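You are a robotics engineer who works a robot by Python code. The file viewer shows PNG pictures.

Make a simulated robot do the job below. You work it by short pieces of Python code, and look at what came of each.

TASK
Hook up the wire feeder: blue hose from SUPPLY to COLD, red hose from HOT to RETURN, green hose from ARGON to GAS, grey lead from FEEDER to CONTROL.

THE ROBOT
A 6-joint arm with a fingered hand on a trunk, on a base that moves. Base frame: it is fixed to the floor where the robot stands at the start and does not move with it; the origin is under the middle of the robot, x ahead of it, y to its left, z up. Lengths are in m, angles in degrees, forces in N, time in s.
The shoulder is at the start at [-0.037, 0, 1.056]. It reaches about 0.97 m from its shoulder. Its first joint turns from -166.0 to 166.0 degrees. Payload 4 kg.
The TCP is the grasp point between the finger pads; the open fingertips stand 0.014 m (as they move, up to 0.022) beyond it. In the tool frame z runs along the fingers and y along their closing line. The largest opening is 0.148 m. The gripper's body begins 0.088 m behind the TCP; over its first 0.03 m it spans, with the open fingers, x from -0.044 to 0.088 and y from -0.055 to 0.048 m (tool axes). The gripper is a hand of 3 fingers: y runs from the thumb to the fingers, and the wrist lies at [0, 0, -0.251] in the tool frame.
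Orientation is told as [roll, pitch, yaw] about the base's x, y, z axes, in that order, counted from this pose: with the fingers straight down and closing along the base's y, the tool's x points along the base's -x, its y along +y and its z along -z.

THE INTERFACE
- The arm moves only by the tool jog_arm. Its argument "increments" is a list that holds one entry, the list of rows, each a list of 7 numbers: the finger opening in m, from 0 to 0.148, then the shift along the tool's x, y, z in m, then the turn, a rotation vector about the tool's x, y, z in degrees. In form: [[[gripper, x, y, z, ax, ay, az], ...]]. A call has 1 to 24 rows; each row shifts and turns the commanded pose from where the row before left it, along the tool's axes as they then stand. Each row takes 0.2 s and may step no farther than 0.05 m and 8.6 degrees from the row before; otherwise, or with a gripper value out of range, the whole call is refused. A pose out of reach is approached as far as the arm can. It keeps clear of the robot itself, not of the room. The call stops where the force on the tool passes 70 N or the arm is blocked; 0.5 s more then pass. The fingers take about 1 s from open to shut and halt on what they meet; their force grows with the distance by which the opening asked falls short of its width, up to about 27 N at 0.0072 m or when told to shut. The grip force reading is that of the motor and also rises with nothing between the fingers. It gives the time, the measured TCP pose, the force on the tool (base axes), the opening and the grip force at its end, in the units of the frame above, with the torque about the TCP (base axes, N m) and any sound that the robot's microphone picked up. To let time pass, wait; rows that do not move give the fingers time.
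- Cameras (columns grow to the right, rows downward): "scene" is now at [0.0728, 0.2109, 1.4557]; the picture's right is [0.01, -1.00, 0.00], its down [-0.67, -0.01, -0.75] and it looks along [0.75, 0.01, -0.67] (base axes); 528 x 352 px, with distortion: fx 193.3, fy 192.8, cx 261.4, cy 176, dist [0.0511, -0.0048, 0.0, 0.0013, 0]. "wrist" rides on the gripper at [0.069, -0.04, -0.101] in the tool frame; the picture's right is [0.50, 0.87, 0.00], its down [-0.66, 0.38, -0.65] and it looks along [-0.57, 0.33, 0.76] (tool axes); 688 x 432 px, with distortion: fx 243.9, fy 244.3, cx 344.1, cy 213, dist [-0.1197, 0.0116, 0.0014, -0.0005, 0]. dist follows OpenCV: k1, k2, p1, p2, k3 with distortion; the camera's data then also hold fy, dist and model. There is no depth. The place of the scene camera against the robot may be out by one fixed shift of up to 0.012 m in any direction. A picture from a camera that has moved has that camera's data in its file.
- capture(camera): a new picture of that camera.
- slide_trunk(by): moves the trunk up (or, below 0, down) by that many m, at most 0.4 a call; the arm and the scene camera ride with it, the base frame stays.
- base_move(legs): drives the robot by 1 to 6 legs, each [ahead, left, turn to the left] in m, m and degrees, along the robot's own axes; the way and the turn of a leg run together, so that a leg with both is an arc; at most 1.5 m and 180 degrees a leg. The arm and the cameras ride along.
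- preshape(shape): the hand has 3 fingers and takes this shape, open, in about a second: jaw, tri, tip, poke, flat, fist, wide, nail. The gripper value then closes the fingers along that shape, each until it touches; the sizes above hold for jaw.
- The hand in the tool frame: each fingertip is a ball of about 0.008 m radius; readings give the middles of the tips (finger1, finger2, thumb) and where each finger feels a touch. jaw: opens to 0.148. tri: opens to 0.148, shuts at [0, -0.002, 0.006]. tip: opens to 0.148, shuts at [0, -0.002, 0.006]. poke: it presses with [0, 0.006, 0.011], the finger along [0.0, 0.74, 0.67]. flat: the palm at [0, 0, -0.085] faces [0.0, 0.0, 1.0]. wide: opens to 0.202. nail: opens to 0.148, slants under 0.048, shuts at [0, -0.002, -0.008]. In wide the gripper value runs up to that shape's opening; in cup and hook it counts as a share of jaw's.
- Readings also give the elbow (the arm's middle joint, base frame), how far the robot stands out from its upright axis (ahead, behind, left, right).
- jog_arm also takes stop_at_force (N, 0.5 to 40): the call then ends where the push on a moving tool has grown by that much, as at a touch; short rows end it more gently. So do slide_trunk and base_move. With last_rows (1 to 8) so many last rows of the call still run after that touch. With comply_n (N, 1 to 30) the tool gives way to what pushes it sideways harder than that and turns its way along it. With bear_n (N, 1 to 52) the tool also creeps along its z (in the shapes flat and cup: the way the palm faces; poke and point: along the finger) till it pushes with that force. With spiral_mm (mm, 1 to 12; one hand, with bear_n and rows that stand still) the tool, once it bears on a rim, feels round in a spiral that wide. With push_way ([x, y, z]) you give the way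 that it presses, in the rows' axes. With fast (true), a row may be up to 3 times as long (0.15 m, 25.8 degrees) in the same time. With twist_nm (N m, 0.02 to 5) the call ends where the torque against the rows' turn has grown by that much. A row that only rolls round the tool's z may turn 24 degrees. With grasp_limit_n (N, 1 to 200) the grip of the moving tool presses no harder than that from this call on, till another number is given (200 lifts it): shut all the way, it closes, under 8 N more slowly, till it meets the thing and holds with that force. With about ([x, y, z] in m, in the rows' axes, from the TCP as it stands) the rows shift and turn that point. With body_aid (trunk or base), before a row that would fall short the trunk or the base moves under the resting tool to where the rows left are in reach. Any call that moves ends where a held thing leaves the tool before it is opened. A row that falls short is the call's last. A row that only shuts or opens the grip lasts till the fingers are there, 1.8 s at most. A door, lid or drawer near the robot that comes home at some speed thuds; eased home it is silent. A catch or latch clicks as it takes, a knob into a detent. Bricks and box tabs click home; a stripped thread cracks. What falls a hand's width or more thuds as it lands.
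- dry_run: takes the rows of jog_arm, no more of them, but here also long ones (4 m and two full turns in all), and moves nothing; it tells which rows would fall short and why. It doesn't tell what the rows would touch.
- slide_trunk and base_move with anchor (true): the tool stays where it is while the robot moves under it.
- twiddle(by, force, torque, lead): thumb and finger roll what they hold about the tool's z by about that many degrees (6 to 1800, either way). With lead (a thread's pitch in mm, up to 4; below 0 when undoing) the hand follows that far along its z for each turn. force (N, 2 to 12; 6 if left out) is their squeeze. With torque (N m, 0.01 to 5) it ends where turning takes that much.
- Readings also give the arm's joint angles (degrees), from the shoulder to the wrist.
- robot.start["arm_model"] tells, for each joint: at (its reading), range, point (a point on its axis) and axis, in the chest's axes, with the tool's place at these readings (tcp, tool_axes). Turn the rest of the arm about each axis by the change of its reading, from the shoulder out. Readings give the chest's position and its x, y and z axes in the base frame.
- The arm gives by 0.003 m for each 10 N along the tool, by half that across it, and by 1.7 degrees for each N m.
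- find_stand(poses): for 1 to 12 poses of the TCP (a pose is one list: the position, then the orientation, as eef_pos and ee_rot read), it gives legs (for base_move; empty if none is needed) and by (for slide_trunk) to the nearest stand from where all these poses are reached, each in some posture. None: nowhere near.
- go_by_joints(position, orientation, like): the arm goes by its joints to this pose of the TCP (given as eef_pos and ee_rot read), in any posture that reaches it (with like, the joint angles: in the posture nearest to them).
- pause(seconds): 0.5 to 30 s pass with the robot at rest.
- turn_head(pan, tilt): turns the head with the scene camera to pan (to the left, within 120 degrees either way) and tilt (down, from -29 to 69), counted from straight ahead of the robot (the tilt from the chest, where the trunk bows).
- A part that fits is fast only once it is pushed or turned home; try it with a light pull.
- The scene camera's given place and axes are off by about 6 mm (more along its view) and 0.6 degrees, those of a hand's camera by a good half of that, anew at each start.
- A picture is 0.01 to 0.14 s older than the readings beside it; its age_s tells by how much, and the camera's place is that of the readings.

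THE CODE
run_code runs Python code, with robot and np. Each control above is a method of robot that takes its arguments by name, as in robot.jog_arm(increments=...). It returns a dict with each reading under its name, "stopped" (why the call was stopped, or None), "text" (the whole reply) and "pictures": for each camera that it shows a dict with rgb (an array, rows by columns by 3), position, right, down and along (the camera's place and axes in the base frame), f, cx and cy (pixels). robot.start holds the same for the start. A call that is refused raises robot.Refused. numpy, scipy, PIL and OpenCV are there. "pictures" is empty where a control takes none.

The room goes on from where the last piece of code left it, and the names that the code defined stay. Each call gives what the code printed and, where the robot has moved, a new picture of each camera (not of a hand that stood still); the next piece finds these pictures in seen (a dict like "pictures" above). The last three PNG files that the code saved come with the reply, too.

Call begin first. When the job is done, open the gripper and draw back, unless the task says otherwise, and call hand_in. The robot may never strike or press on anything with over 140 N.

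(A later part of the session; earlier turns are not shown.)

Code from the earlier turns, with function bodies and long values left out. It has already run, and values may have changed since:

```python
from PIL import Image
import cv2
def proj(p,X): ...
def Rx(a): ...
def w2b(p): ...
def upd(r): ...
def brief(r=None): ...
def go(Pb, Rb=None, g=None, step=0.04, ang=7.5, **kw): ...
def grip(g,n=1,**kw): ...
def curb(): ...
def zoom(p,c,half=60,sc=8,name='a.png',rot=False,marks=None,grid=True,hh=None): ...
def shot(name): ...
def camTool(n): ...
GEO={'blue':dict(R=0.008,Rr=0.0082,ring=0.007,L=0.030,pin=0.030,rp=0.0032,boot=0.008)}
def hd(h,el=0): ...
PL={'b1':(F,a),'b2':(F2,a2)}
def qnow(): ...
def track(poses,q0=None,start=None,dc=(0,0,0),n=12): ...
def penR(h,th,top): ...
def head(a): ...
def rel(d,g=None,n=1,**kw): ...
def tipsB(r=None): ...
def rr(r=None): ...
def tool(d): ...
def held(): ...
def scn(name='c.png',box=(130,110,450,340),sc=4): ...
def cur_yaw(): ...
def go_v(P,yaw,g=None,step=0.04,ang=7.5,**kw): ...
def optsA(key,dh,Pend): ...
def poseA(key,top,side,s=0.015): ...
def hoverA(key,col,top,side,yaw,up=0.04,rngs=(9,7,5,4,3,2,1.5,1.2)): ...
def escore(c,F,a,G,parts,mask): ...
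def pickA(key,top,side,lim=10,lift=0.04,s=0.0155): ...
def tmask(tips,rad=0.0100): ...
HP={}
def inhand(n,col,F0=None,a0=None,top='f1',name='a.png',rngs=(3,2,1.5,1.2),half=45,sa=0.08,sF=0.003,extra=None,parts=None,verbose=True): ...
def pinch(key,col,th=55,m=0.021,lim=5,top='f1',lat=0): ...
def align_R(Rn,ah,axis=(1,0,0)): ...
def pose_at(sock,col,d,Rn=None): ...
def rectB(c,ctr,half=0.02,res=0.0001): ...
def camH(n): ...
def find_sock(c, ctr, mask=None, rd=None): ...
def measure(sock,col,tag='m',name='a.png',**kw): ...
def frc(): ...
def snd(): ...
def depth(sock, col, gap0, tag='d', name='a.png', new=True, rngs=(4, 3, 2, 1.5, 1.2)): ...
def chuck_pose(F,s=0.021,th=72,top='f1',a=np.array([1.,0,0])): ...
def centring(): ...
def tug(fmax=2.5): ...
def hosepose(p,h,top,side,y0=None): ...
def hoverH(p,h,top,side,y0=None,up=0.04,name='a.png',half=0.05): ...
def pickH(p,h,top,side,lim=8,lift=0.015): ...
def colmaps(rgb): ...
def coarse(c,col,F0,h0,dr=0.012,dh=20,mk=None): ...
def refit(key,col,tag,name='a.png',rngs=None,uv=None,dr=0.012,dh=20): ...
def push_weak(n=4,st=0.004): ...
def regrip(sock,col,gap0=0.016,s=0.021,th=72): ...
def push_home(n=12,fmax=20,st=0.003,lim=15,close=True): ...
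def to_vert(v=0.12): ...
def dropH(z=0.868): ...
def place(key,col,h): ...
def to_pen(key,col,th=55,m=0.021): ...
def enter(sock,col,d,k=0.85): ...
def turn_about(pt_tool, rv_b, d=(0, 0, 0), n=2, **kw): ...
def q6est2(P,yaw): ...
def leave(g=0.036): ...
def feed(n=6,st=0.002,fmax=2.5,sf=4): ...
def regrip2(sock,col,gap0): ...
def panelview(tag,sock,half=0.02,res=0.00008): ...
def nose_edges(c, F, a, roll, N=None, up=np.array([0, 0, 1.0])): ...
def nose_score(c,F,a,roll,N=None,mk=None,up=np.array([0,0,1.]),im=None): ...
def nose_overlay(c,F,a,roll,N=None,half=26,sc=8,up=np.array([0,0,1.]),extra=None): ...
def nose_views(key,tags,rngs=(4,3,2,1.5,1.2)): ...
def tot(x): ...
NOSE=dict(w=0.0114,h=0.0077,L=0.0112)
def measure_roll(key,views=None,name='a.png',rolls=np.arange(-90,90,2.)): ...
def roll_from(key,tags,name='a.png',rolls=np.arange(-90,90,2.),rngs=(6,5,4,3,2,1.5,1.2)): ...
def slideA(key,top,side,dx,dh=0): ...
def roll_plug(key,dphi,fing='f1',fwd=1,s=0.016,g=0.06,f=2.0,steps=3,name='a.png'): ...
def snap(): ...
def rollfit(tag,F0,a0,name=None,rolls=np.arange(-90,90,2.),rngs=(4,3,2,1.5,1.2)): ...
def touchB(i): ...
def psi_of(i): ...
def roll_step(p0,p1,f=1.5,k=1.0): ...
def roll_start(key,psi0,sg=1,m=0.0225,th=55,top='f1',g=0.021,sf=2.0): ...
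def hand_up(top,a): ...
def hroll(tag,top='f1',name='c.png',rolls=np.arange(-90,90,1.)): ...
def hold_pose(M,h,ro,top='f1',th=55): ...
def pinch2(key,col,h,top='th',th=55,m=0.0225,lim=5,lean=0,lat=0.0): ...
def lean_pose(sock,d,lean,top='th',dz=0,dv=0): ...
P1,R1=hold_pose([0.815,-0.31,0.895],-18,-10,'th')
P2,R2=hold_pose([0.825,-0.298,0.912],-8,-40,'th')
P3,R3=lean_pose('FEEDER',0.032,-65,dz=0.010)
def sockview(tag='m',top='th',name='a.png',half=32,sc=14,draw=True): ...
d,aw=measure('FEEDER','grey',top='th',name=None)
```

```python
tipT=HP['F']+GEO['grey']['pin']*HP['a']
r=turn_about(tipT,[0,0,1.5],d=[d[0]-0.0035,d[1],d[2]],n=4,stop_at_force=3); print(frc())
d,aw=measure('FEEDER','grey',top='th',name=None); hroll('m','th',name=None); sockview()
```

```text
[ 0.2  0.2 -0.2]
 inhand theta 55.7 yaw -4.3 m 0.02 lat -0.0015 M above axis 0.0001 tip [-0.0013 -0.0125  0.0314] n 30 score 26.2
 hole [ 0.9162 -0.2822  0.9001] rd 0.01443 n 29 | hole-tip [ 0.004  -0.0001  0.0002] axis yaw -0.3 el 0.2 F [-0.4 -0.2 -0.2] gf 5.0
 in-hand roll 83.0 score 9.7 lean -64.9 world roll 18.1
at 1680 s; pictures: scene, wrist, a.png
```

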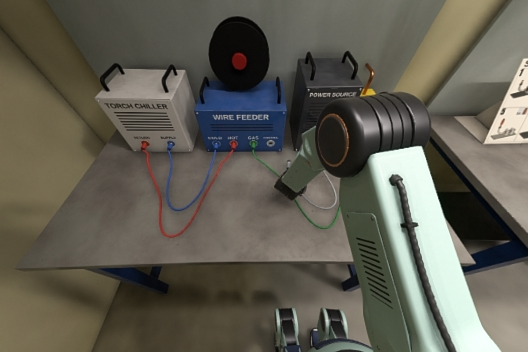

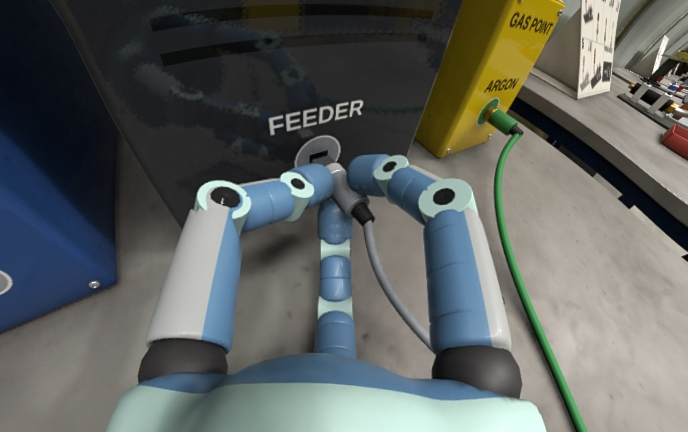

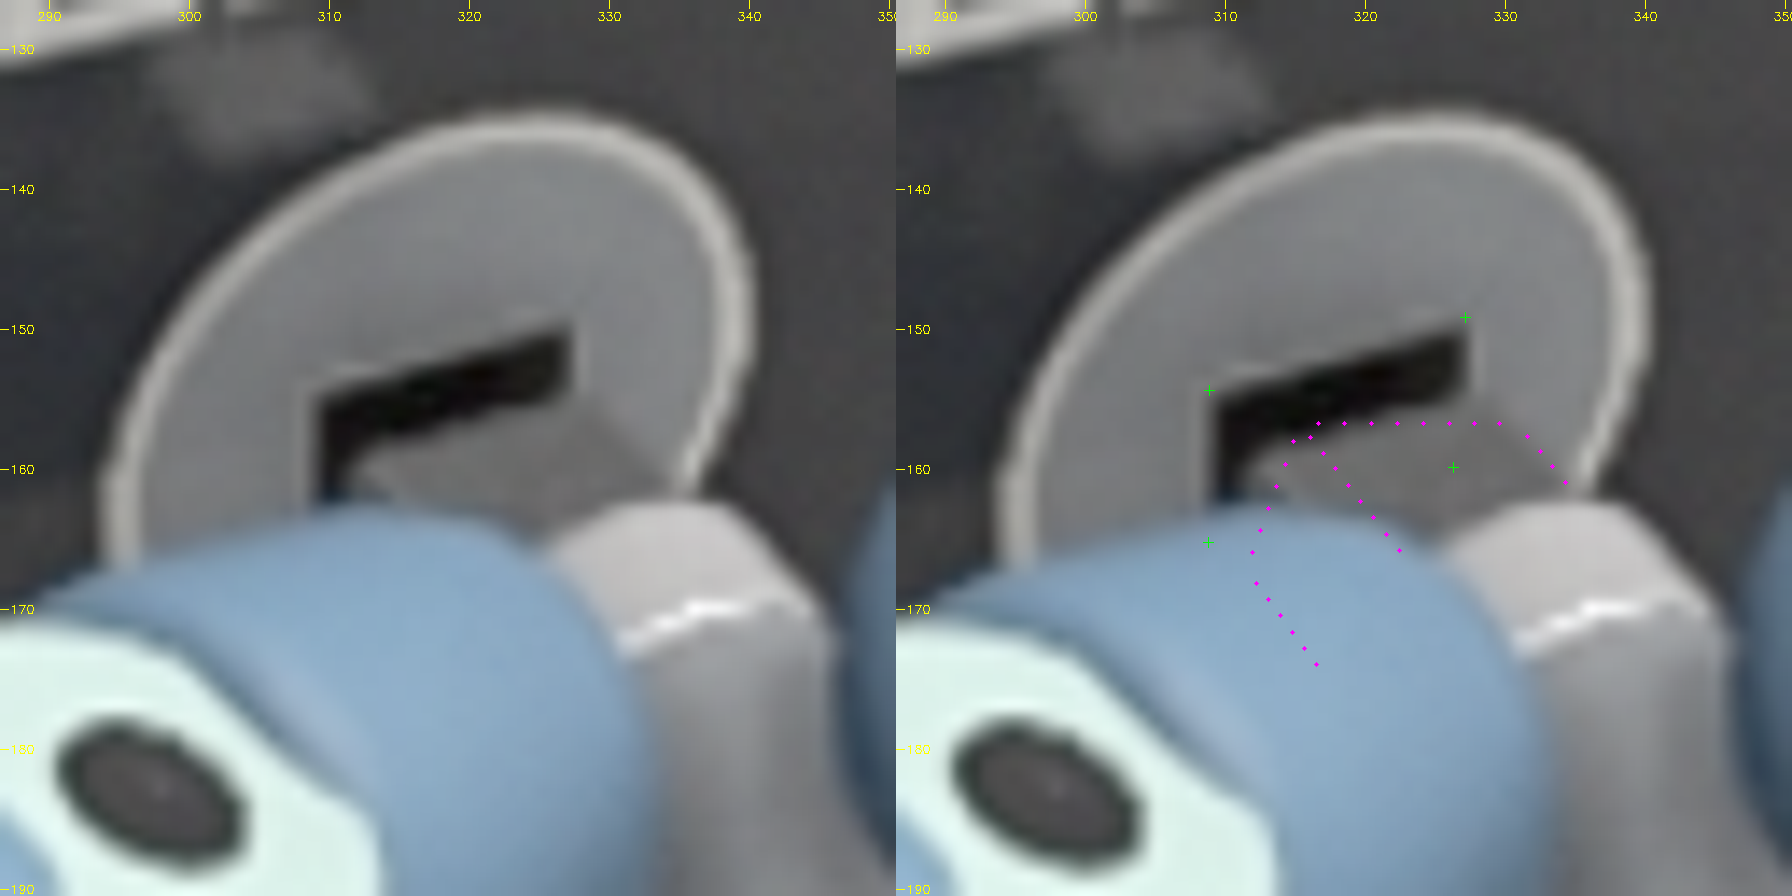

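```python
u0=curb()[0][0]; feed(n=7,st=0.002,fmax=2.5,sf=4)
d,aw=measure('FEEDER','grey',top='th',name=None); HP['roll']=65; sockview()
```

```text
0.001 [ 0.8806 -0.2749  0.9021] [-0.2  0.1 -0.2] 4.7 [] []
0.0035 [ 0.883  -0.2759  0.9027] [-0.1 -0.3 -0.4] 4.5 [] []
0.005 [ 0.8846 -0.2764  0.9029] [-1.9 -0.2 -0.2] 5.6 [] []
0.007 [ 0.8866 -0.2744  0.9032] [-3.7 -0.3  0.2] 4.8 [] []
 inhand theta 57.8 yaw -3.7 m 0.0196 lat -0.0013 M above axis 0.0007 tip [-0.0014 -0.0107  0.0321] n 28 score 26.8
 hole [ 0.9162 -0.2822  0.9002] rd 0.01449 n 24 | hole-tip [-0.0026  0.0004  0.0002] axis yaw -2.5 el -0.3 F [-3.9 -0.  -0.3] gf 4.8
at 1685 s; pictures: scene, wrist, a.png
```

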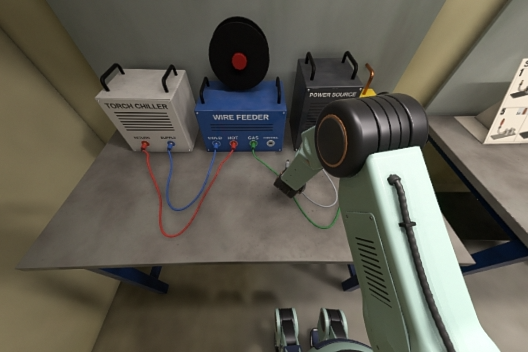

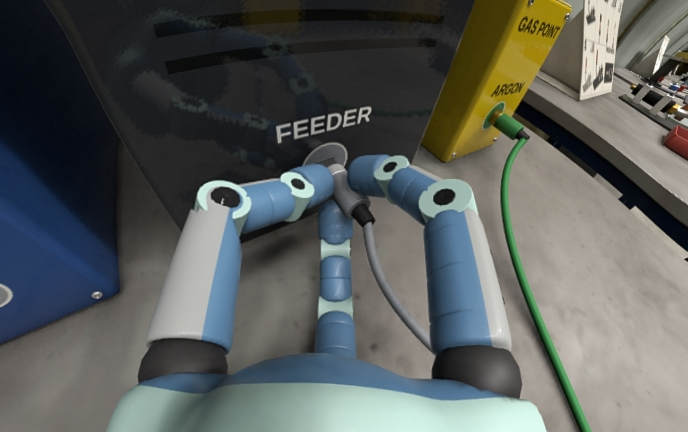

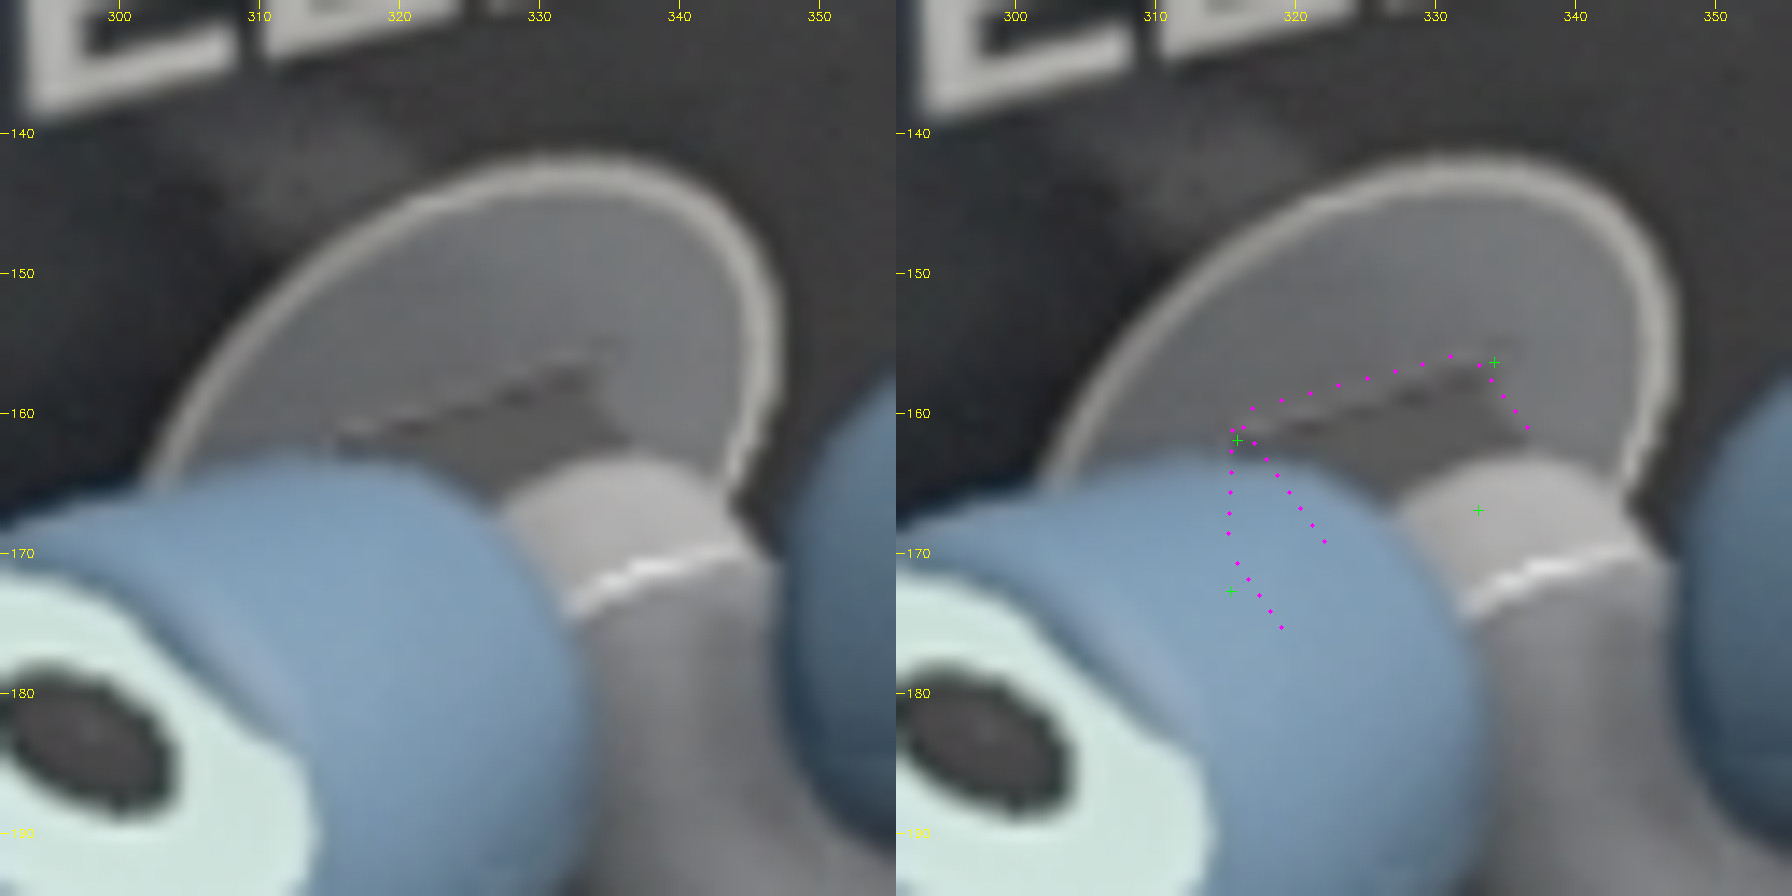

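```python
r=rel([0.0005,-0.001,0],n=2,stop_at_force=4); print(frc(),curb()[0])
feed(n=3,st=0.0015,fmax=6,sf=5)
d,aw=measure('FEEDER','grey',top='th',name=None); sockview(); print(rr())
```

```text
[-4.4 -0.  -0.4] [ 0.8876 -0.2744  0.9035]
0.0082 [ 0.8878 -0.2742  0.9029] [-5.2 -0.2 -0.7] 4.8 [] []
STOP stopped in row 1: the held thing left the tool; the commanded pose is now the measured one
0.0076 [ 0.8872 -0.2741  0.903 ] [-1.7  0.6  0.1] 4.5 [] []
STOP stopped in row 2: the held thing left the tool; the commanded pose is now the measured one
0.0067 [ 0.8863 -0.2745  0.9041] [-1.1  0.4 -0.3] 5.6 [] []
 inhand theta 58.8 yaw -4.0 m 0.0189 lat -0.0015 M above axis -0.0001 tip [-0.0012 -0.0105  0.0319] n 30 score 25.3
 hole [ 0.9162 -0.2833  0.8999] rd 0.01444 n 24 | hole-tip [-0.0022 -0.0002 -0.0006] axis yaw -3.2 el -1.0 F [-0.9 -0.   0.4] gf 4.6
r [0.0167 0.0142 0.0115] z [0.006  0.0054 0.0043] gap 0.0162 gf 4.6 t 1690.8 touch [[0.0085, 0.0057, 0.0045], [-0.0067, 0.0052, 0.0057], None]
at 1691 s; pictures: scene, wrist, a.png
```

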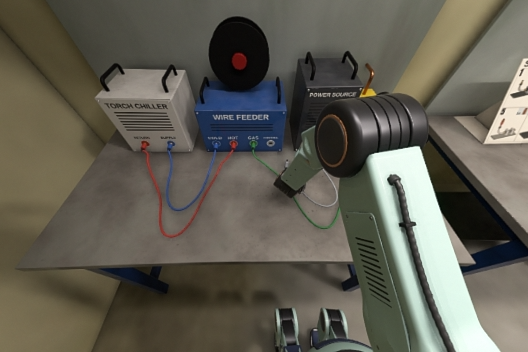

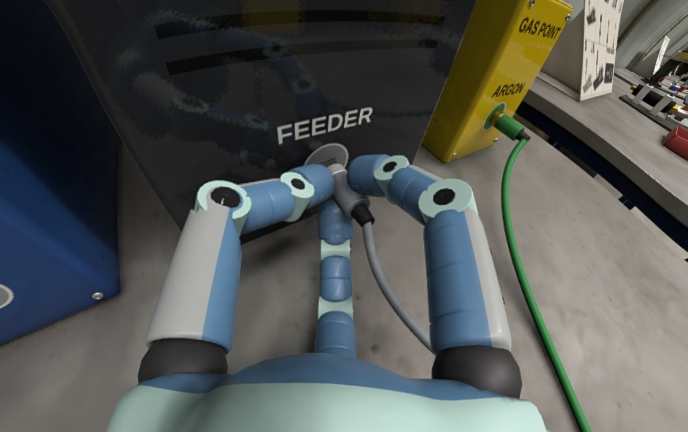

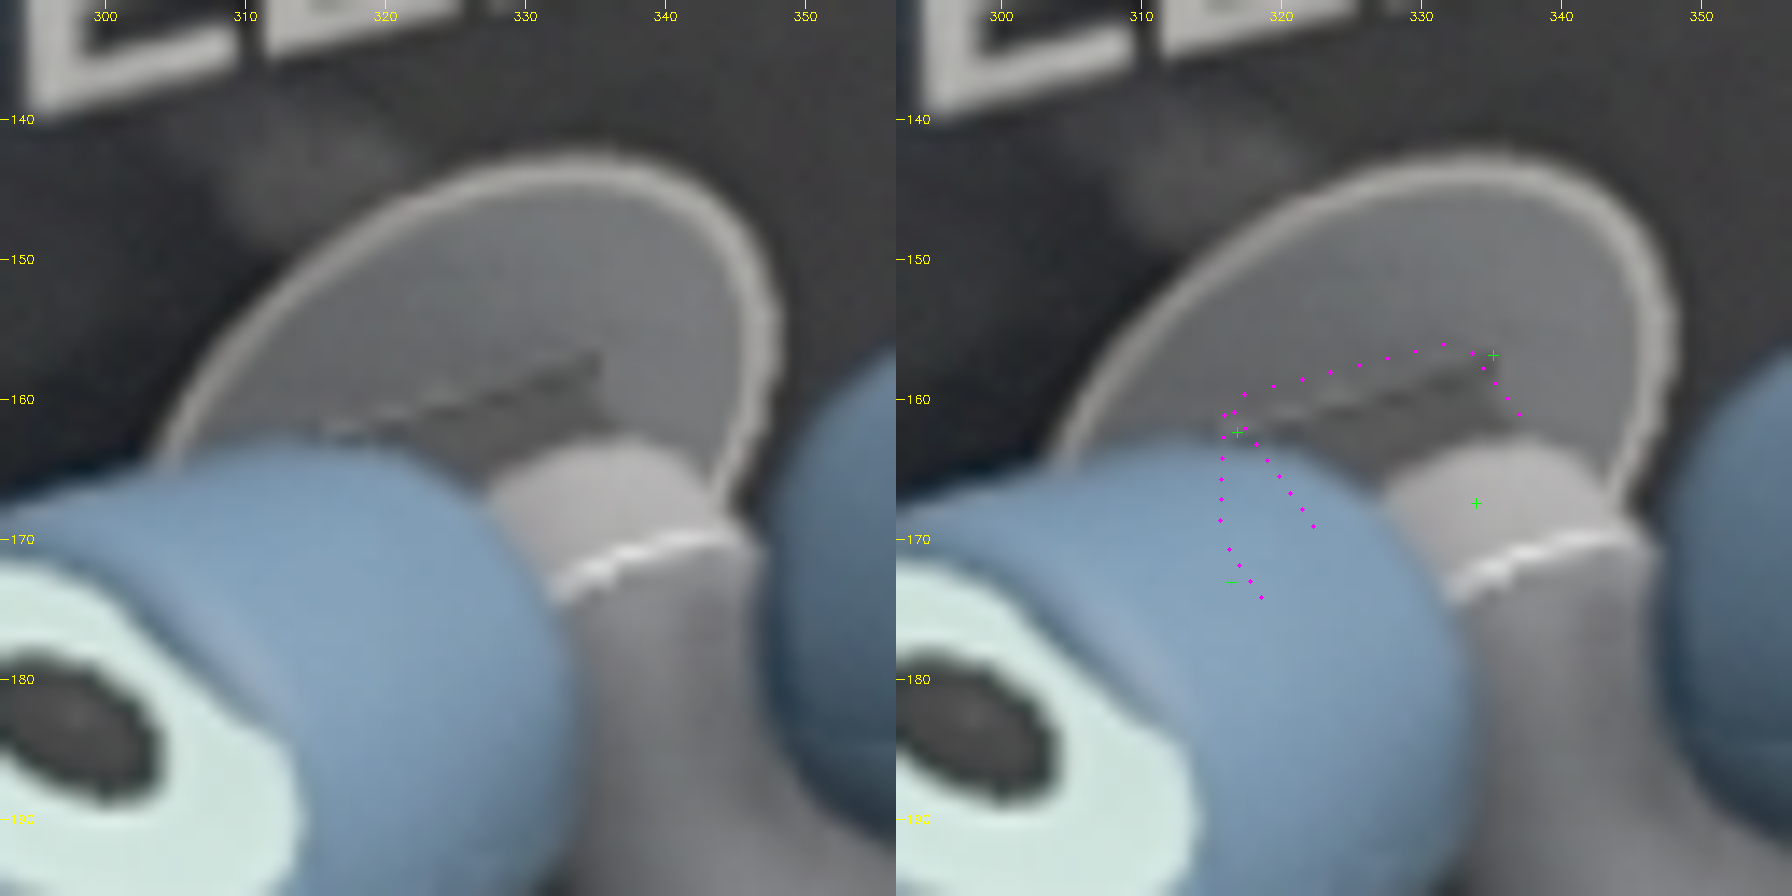

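```python
r=rel([0.0015,-0.0003,0],n=2,stop_at_force=4); print(frc(),curb()[0],rr())
r=grip(0.0085,3,grasp_limit_n=9); r=upd(robot.pause(seconds=0.5)); print(frc(),curb()[0],rr())
d,aw=measure('FEEDER','grey',top='th',name=None); sockview(name='b.png')
```

```text
STOP stopped in row 2: the held thing left the tool; the commanded pose is now the measured one
[-1.8 -0.   0.2] [ 0.8865 -0.2747  0.904 ] r [0.0153 0.0142 0.0115] z [0.004  0.0054 0.0043] gap 0.0162 gf 4.5 t 1692.0 touch [[0.009, 0.006, 0.0054], [-0.0071, 0.0048, 0.0055], None]
[-2.1  0.1 -0.8] [ 0.8866 -0.2747  0.904 ] r [0.0153 0.0142 0.0099] z [0.0054 0.0054 0.0031] gap 0.0155 gf 9.1 t 1693.2 touch [[0.0086, 0.0055, 0.0049], [-0.0077, 0.0043, 0.0051], [0.0002, -0.0037, 0.0063]]
 inhand theta 58.7 yaw -3.4 m 0.019 lat -0.0013 M above axis 0.0006 tip [-0.0014 -0.0106  0.032 ] n 27 score 24.7
 hole [ 0.9162 -0.2832  0.8998] rd 0.01452 n 24 | hole-tip [-0.0026 -0.0001 -0.0005] axis yaw -3.3 el -0.3 F [-2.2  0.1  0.1] gf 8.8
at 1694 s; pictures: scene, wrist, b.png
```

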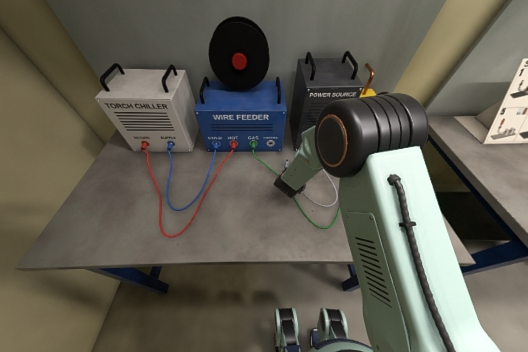

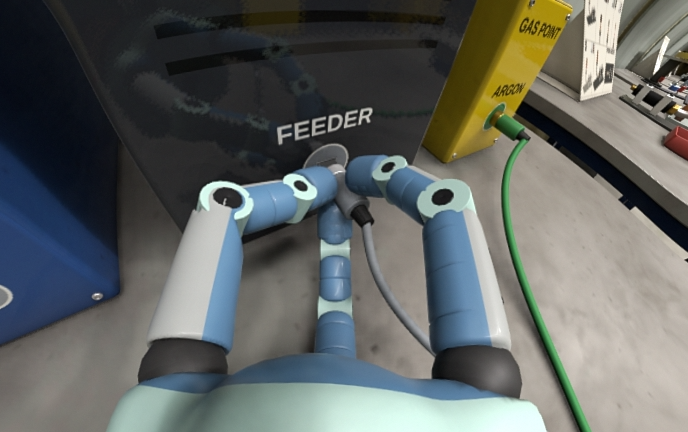

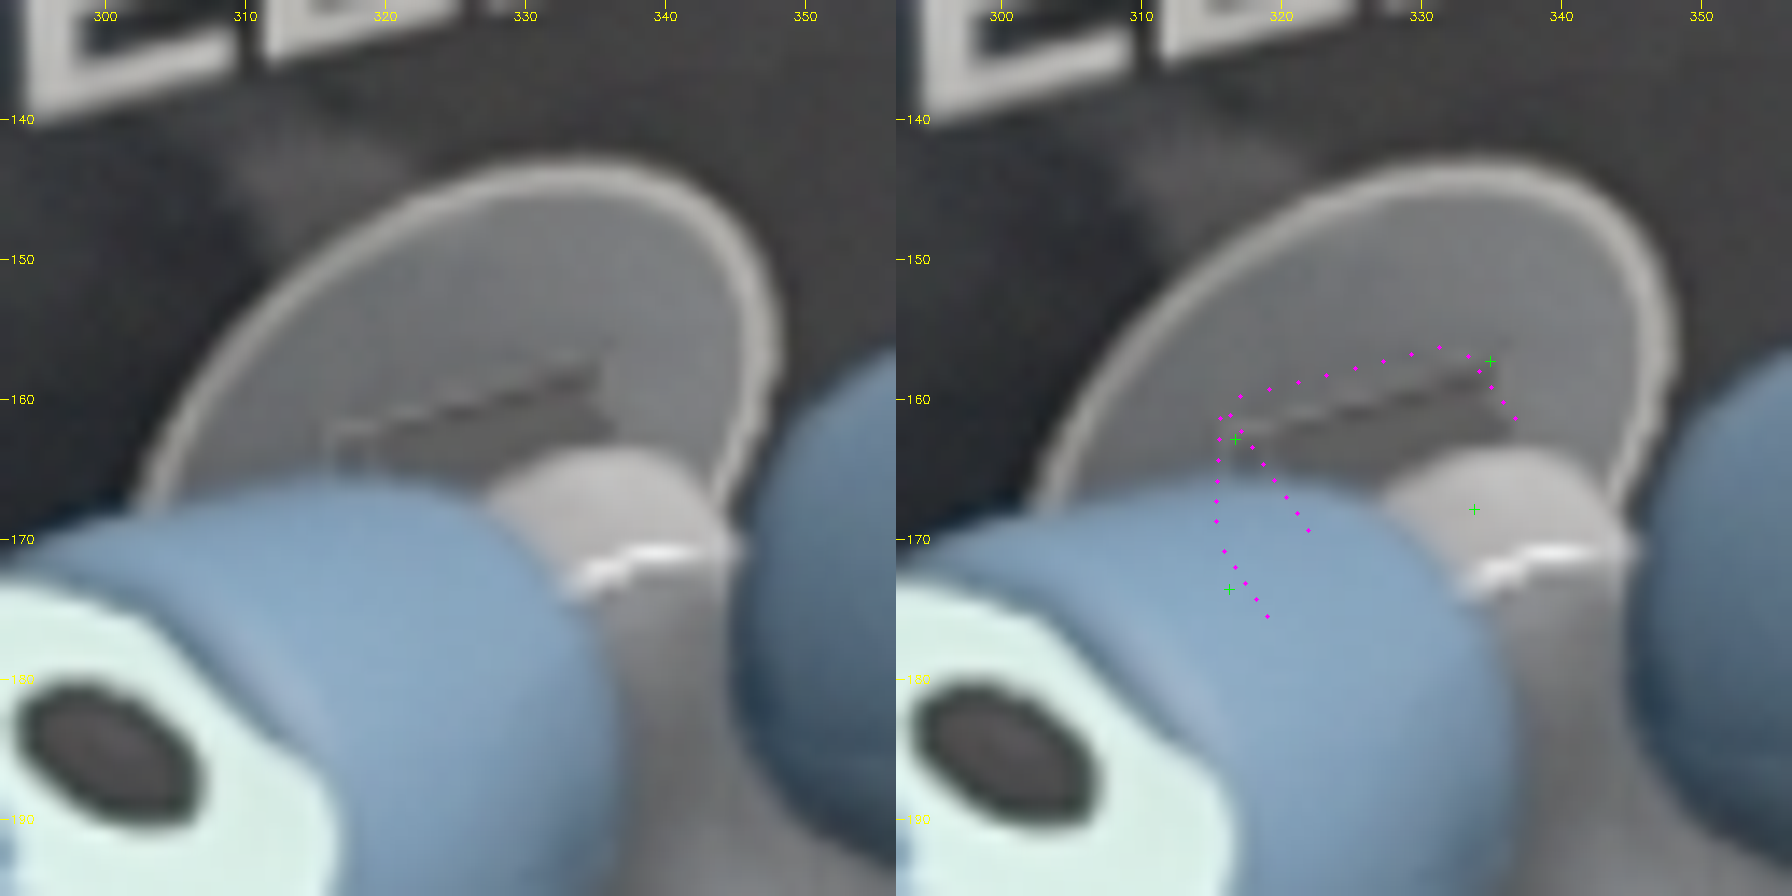

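```python
tipT=HP['F']+0.009*HP['a']
r=turn_about(tipT,[0,0,2.5],d=[0.001,0,0],n=4,stop_at_force=4); print(frc(),curb()[0],r['stopped'])
feed(n=5,st=0.0015,fmax=7,sf=6)
d,aw=measure('FEEDER','grey',top='th',name=None); sockview(); print(rr())
```

```text
[-3.6 -1.   0.5] [ 0.8869 -0.2754  0.9033] None
0.01 [ 0.8896 -0.2748  0.9033] [-4.4  0.3  0.3] 9.4 [] []
0.0104 [ 0.89   -0.2753  0.9023] [-3.6  0.5 -0.2] 9.1 [] []
0.0109 [ 0.8904 -0.2757  0.904 ] [-5.5  0.6  0. ] 9.0 [] []
0.0114 [ 0.891  -0.2754  0.9033] [-7.7  0.7 -0. ] 9.3 [] []
 inhand theta 57.9 yaw -3.5 m 0.0185 lat -0.0015 M above axis 0.0009 tip [-0.0014 -0.0093  0.0309] n 25 score 27.0
 hole [ 0.9162 -0.283   0.8996] rd 0.01454 n 14 | hole-tip [-0.0059  0.     -0.0005] axis yaw -0.3 el -0.3 F [-7.5  0.7  0.4] gf 9.2
r [0.0153 0.0134 0.0092] z [0.0048 0.0048 0.0027] gap 0.0168 gf 9.2 t 1700.2 touch [[0.0074, 0.0061, 0.003], [-0.0071, 0.0056, 0.0049], [0.0003, -0.0032, 0.0061]]
at 1700 s; pictures: scene, wrist, a.png
```

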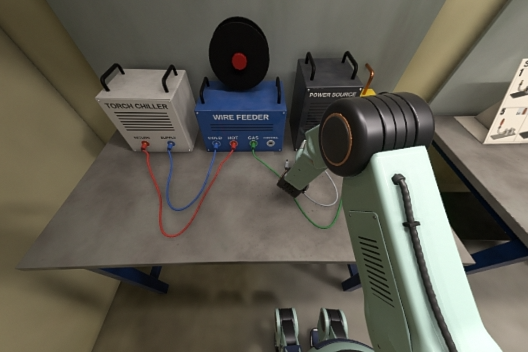

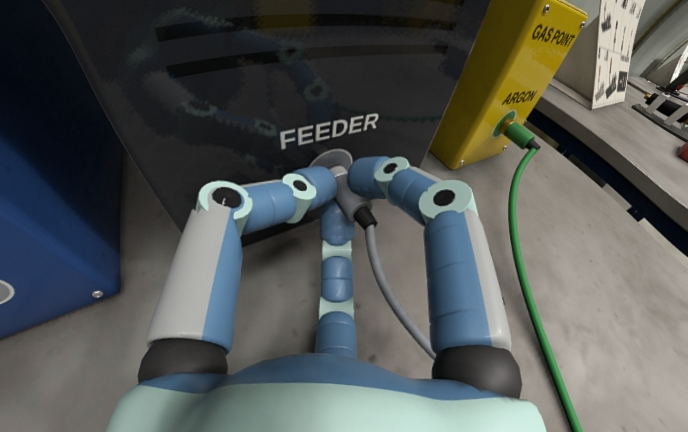

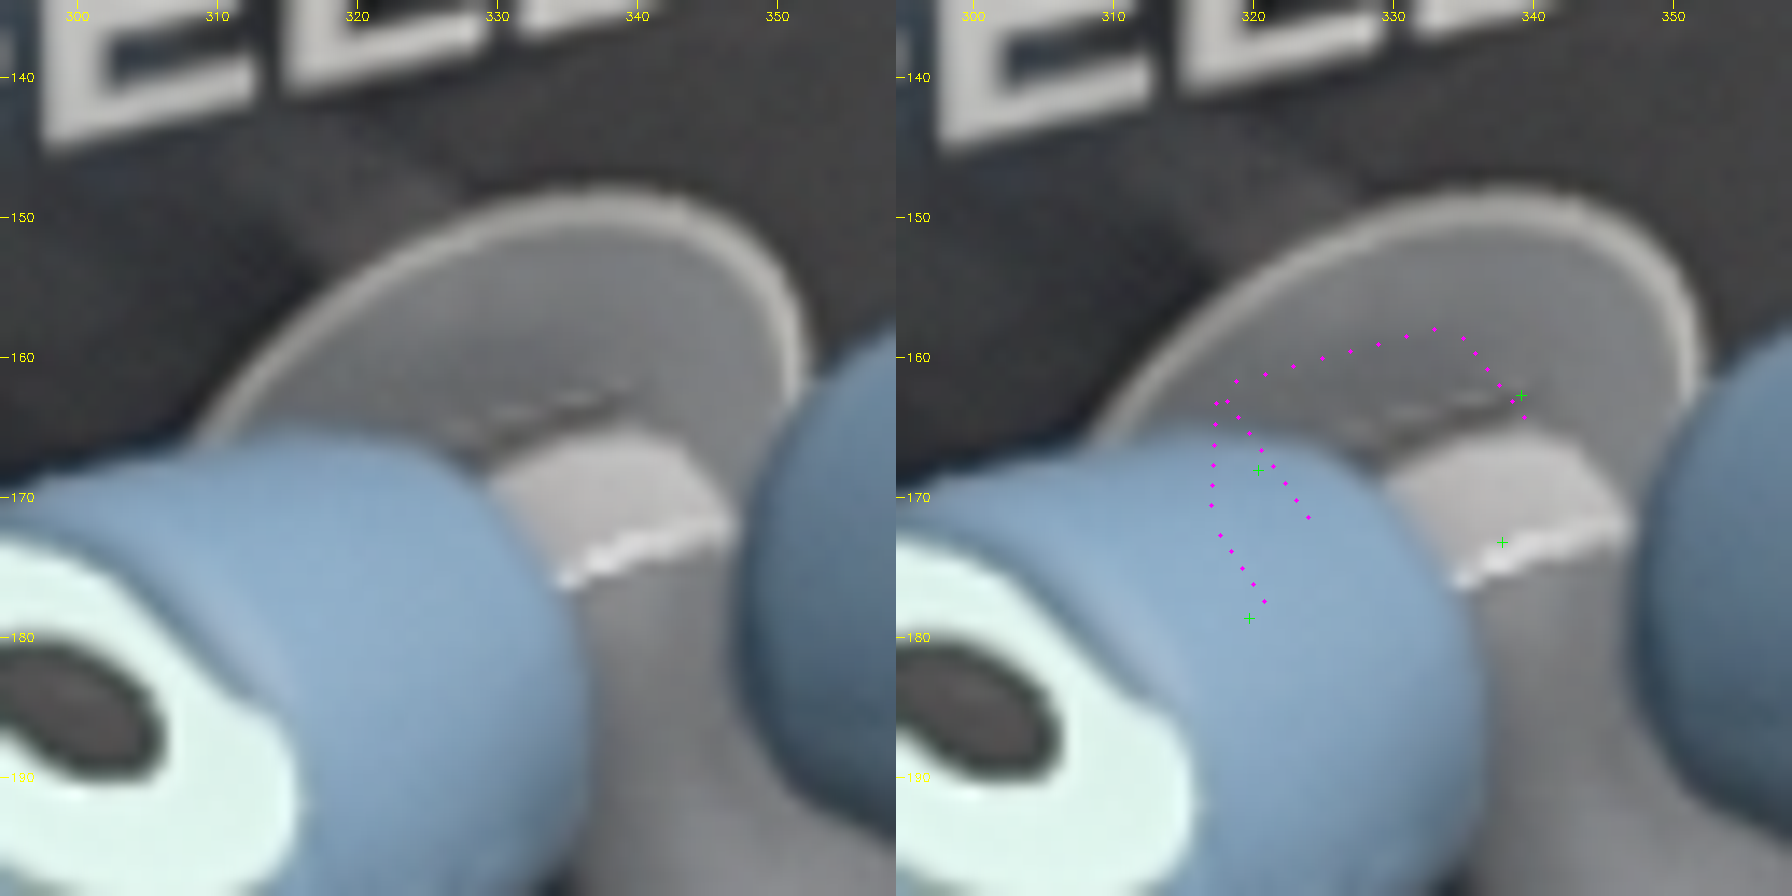

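```python
print(tipsB(), 0.9162-tipsB()[:,0].max()-0.0085)
feed(n=2,st=0.0015,fmax=9,sf=6)
d,aw=measure('FEEDER','grey',top='th',name=None); sockview(); print(rr()); print(0.9162-tipsB()[:,0].max()-0.0085)
```

```text
[[ 0.8908 -0.2887  0.9124]
 [ 0.8929 -0.2768  0.8892]
 [ 0.8983 -0.27    0.9063]] 0.009397981410704422
0.0125 [ 0.8921 -0.276   0.9031] [-8.6  0.3 -0.3] 9.1 [] []
0.013 [ 0.8926 -0.2753  0.9033] [-10.1   1.5   0.6] 9.2 [] []
 inhand theta 57.4 yaw -2.6 m 0.0178 lat -0.0009 M above axis 0.0018 tip [-0.0015 -0.0085  0.0306] n 22 score 25.6
 hole [ 0.9162 -0.2828  0.9   ] rd 0.01449 n 13 | hole-tip [-0.0076  0.0005  0.0004] axis yaw -0.3 el 0.7 F [-10.5   1.3   0.2] gf 8.7
r [0.0144 0.0143 0.0078] z [0.0046 0.005  0.0023] gap 0.0161 gf 8.7 t 1703.0 touch [[0.0083, 0.0072, 0.0044], [-0.0073, 0.0055, 0.0054], [0.0005, -0.0019, 0.0058]]
0.009002934478824783
at 1703 s; pictures: scene, wrist, a.png
```

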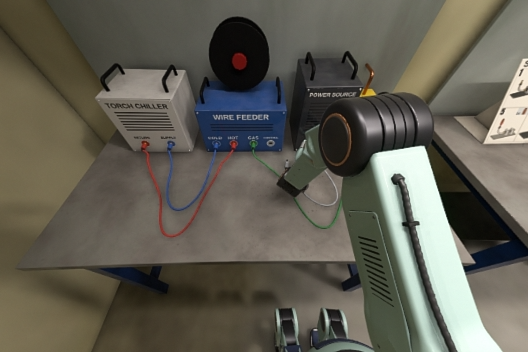

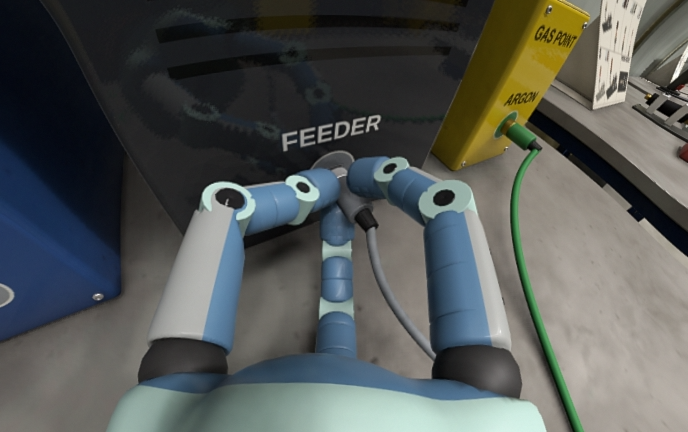

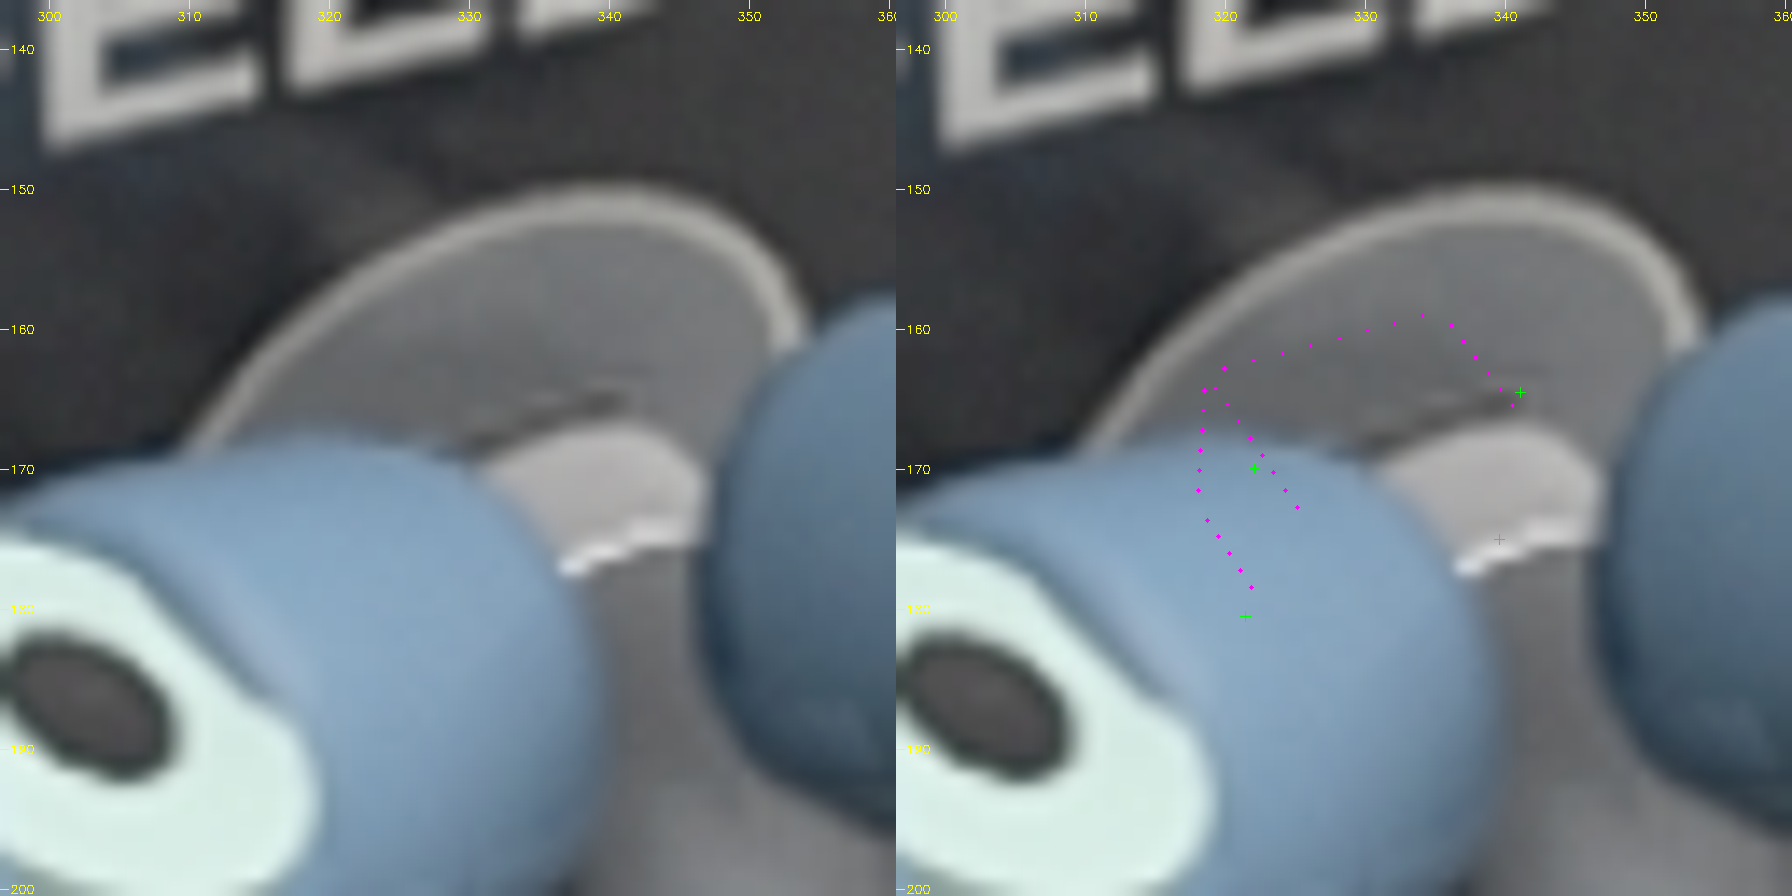

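```python
r=rel([-0.0035,0,0],n=2); r=upd(robot.pause(seconds=0.5)); print(w2b(r['mean force']).round(1),curb()[0])
r=grip(0.024,4); r=upd(robot.pause(seconds=0.8)); print(rr(),frc(),snd())
gp=depth('FEEDER','grey',0.0045,name='b.png'); Hs=HP['Hs'].copy()
```

```text
[-3.4  1.6  0.3] [ 0.8934 -0.2746  0.9037]
r [0.0175 0.0185 0.0121] z [0.0048 0.005  0.0028] gap 0.0214 gf 0.1 t 1706.5 touch None [ 0.4 -0.1  0.4] []
 hole [ 0.9162 -0.2824  0.9001] n 15 gap 0.0048 F [ 0.9113 -0.2824  0.9001] yaw -0.3 el -0.1 score 22.2
at 1707 s; pictures: scene, wrist, b.png
```

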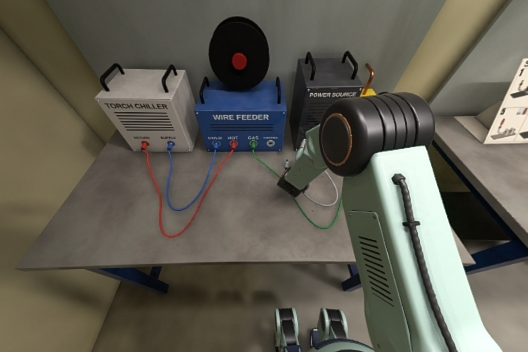

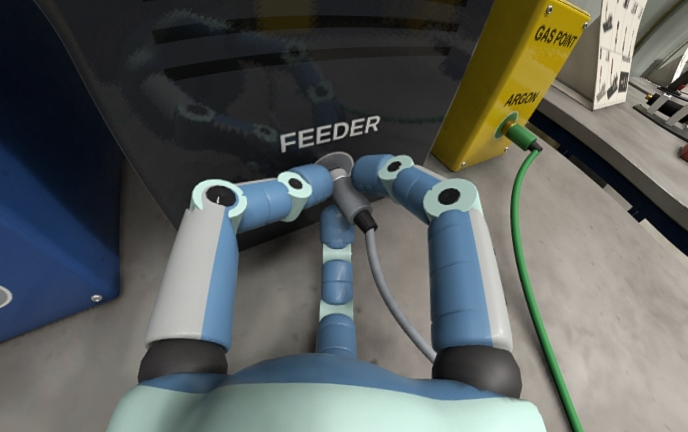

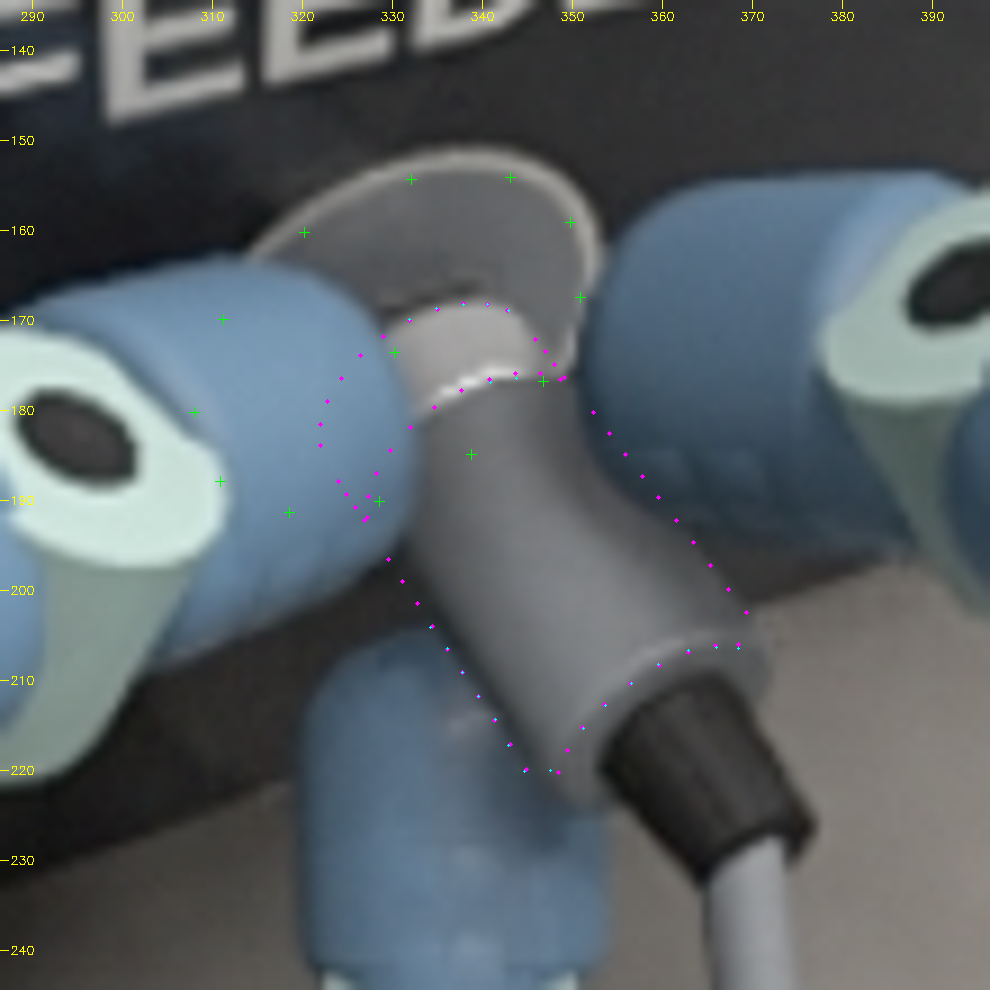

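```python
def chuck2(F,lean,top,s=0.0215,th=72):
    R=Rx(lean)@penR(0,th,top); return np.array(F)-[s,0,0]-R@np.array([0,0,0.006]),R
r=rel([-0.004,0,0],n=2); r=grip(0.032,2)
P,R=chuck2(Hs-[gp,0,0.0005],-35,'th'); track([(P,R)])
r=go(P,R,step=0.004,ang=2.5,stop_at_force=4); print(r['stopped'],frc(),rr())
gp=depth('FEEDER','grey',gp); c=centring()
```

```text
q [ -3.  36. 119.  14. -61. 139.] margin [151.  78.  28. 119.  49.  33.] min|q5| 61 err 0.0 elbow [ 0.52 -0.24  1.29] wrist [ 0.65 -0.24  0.96]
None [0. 0. 0.] r [0.025  0.0245 0.0242] z [0.0052 0.0066 0.0068] gap 0.0318 gf 0.0 t 1711.8 touch None
 hole [ 0.9162 -0.2835  0.9007] n 23 gap 0.0043 F [ 0.9118 -0.2836  0.9004] yaw 0.0 el 0.4 score 27.0
 tips s [0.027  0.0257 0.014 ] rad [0.0235 0.025  0.0232] centre off [ 0.      0.0005 -0.0005]
at 1712 s; pictures: scene, wrist, a.png
```

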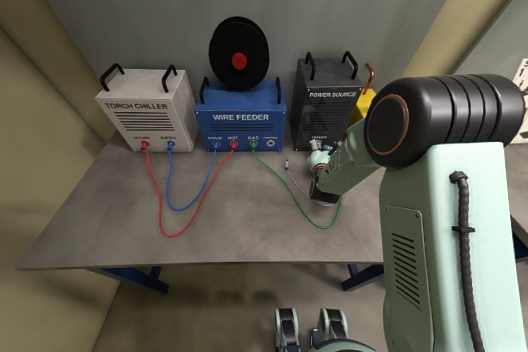

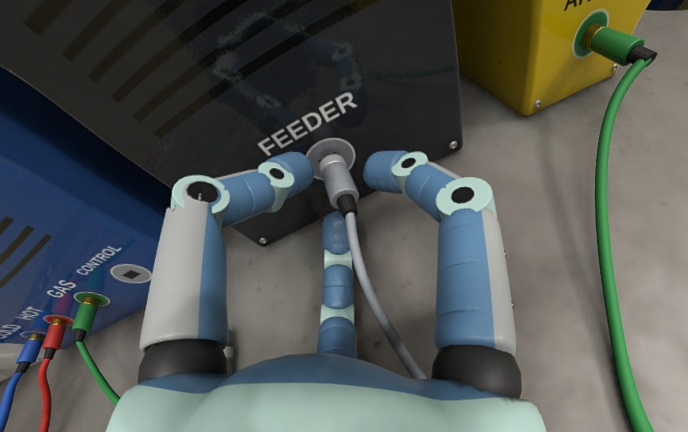

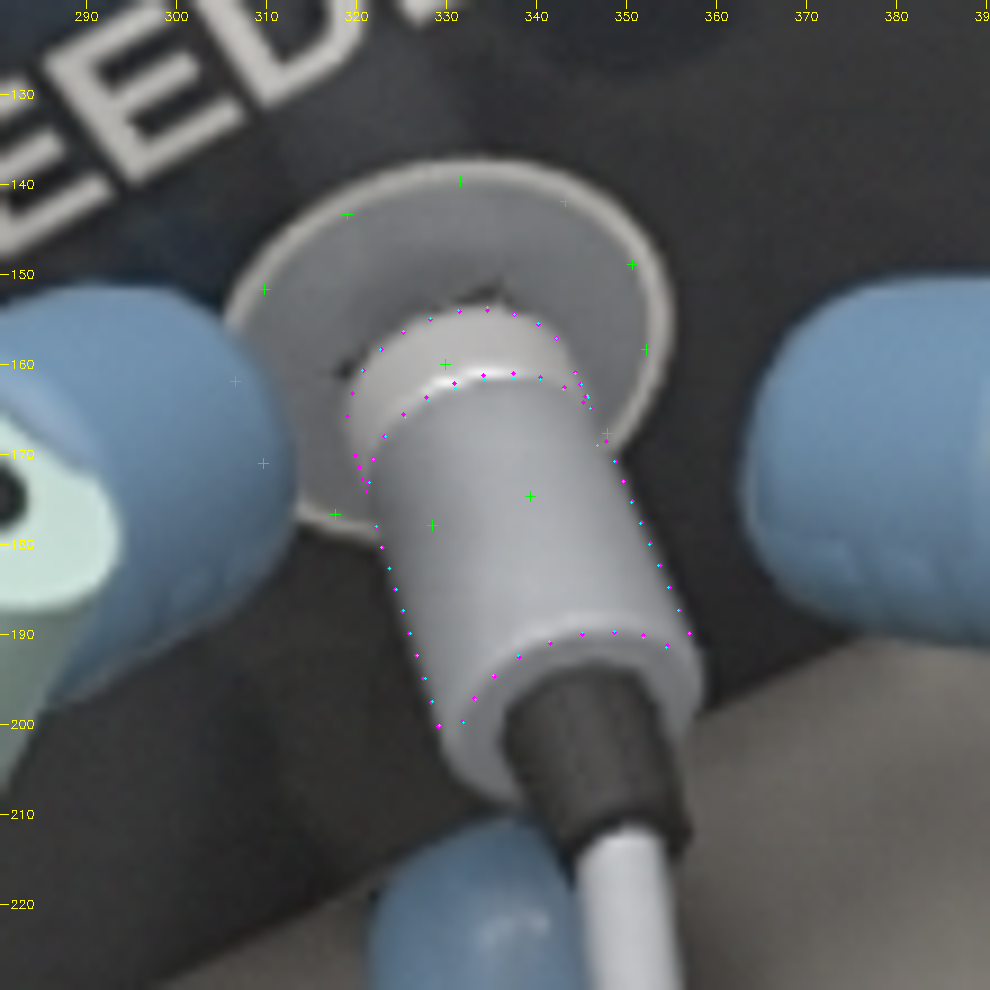

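```python
got=push_home(st=0.002,lim=16,fmax=19); print(got); print(rr())
gp=depth('FEEDER','grey',0.001)
```

```text
r [0.0148 0.0129 0.0127] z [0.0058 0.0064 0.0048] gap 0.0125 gf 11.1 t 1714.6 touch [[0.0096, 0.0055, 0.0055], [-0.0056, 0.0033, 0.0051], [0.0011, -0.0078, 0.0072]] [ 1.4 -0.3 -0.1]
[ 0.8839 -0.2804  0.9019] [-0.9 -0.1  0.1] 15.1 None []
[ 0.8843 -0.2807  0.902 ] [-5.2  1.6  1.1] 15.9 None []
[ 0.8849 -0.2797  0.9013] [-9.2  1.6  0.5] 16.5 None []
[ 0.8851 -0.2811  0.9016] [-11.7   1.1  -0.1] 16.1 None []
[ 0.8881 -0.2802  0.9026] [-11.3   0.3   0.1] 16.0 None [('heard', 'snap')]
[ 0.8902 -0.2802  0.9009] [-11.4  -0.5   1.1] 15.9 None []
True
r [0.0155 0.0121 0.0126] z [0.0051 0.0051 0.0054] gap 0.0134 gf 15.9 t 1720.1 touch [[0.0094, 0.0052, 0.0052], [-0.0052, 0.0037, 0.004], [0.0005, -0.0067, 0.0061]]
 hole [ 0.9162 -0.2832  0.9003] n 20 gap 0.0001 F [ 0.916  -0.2832  0.9003] yaw -0.1 el -0.4 score 27.6
at 1721 s; pictures: scene, wrist, a.png
```

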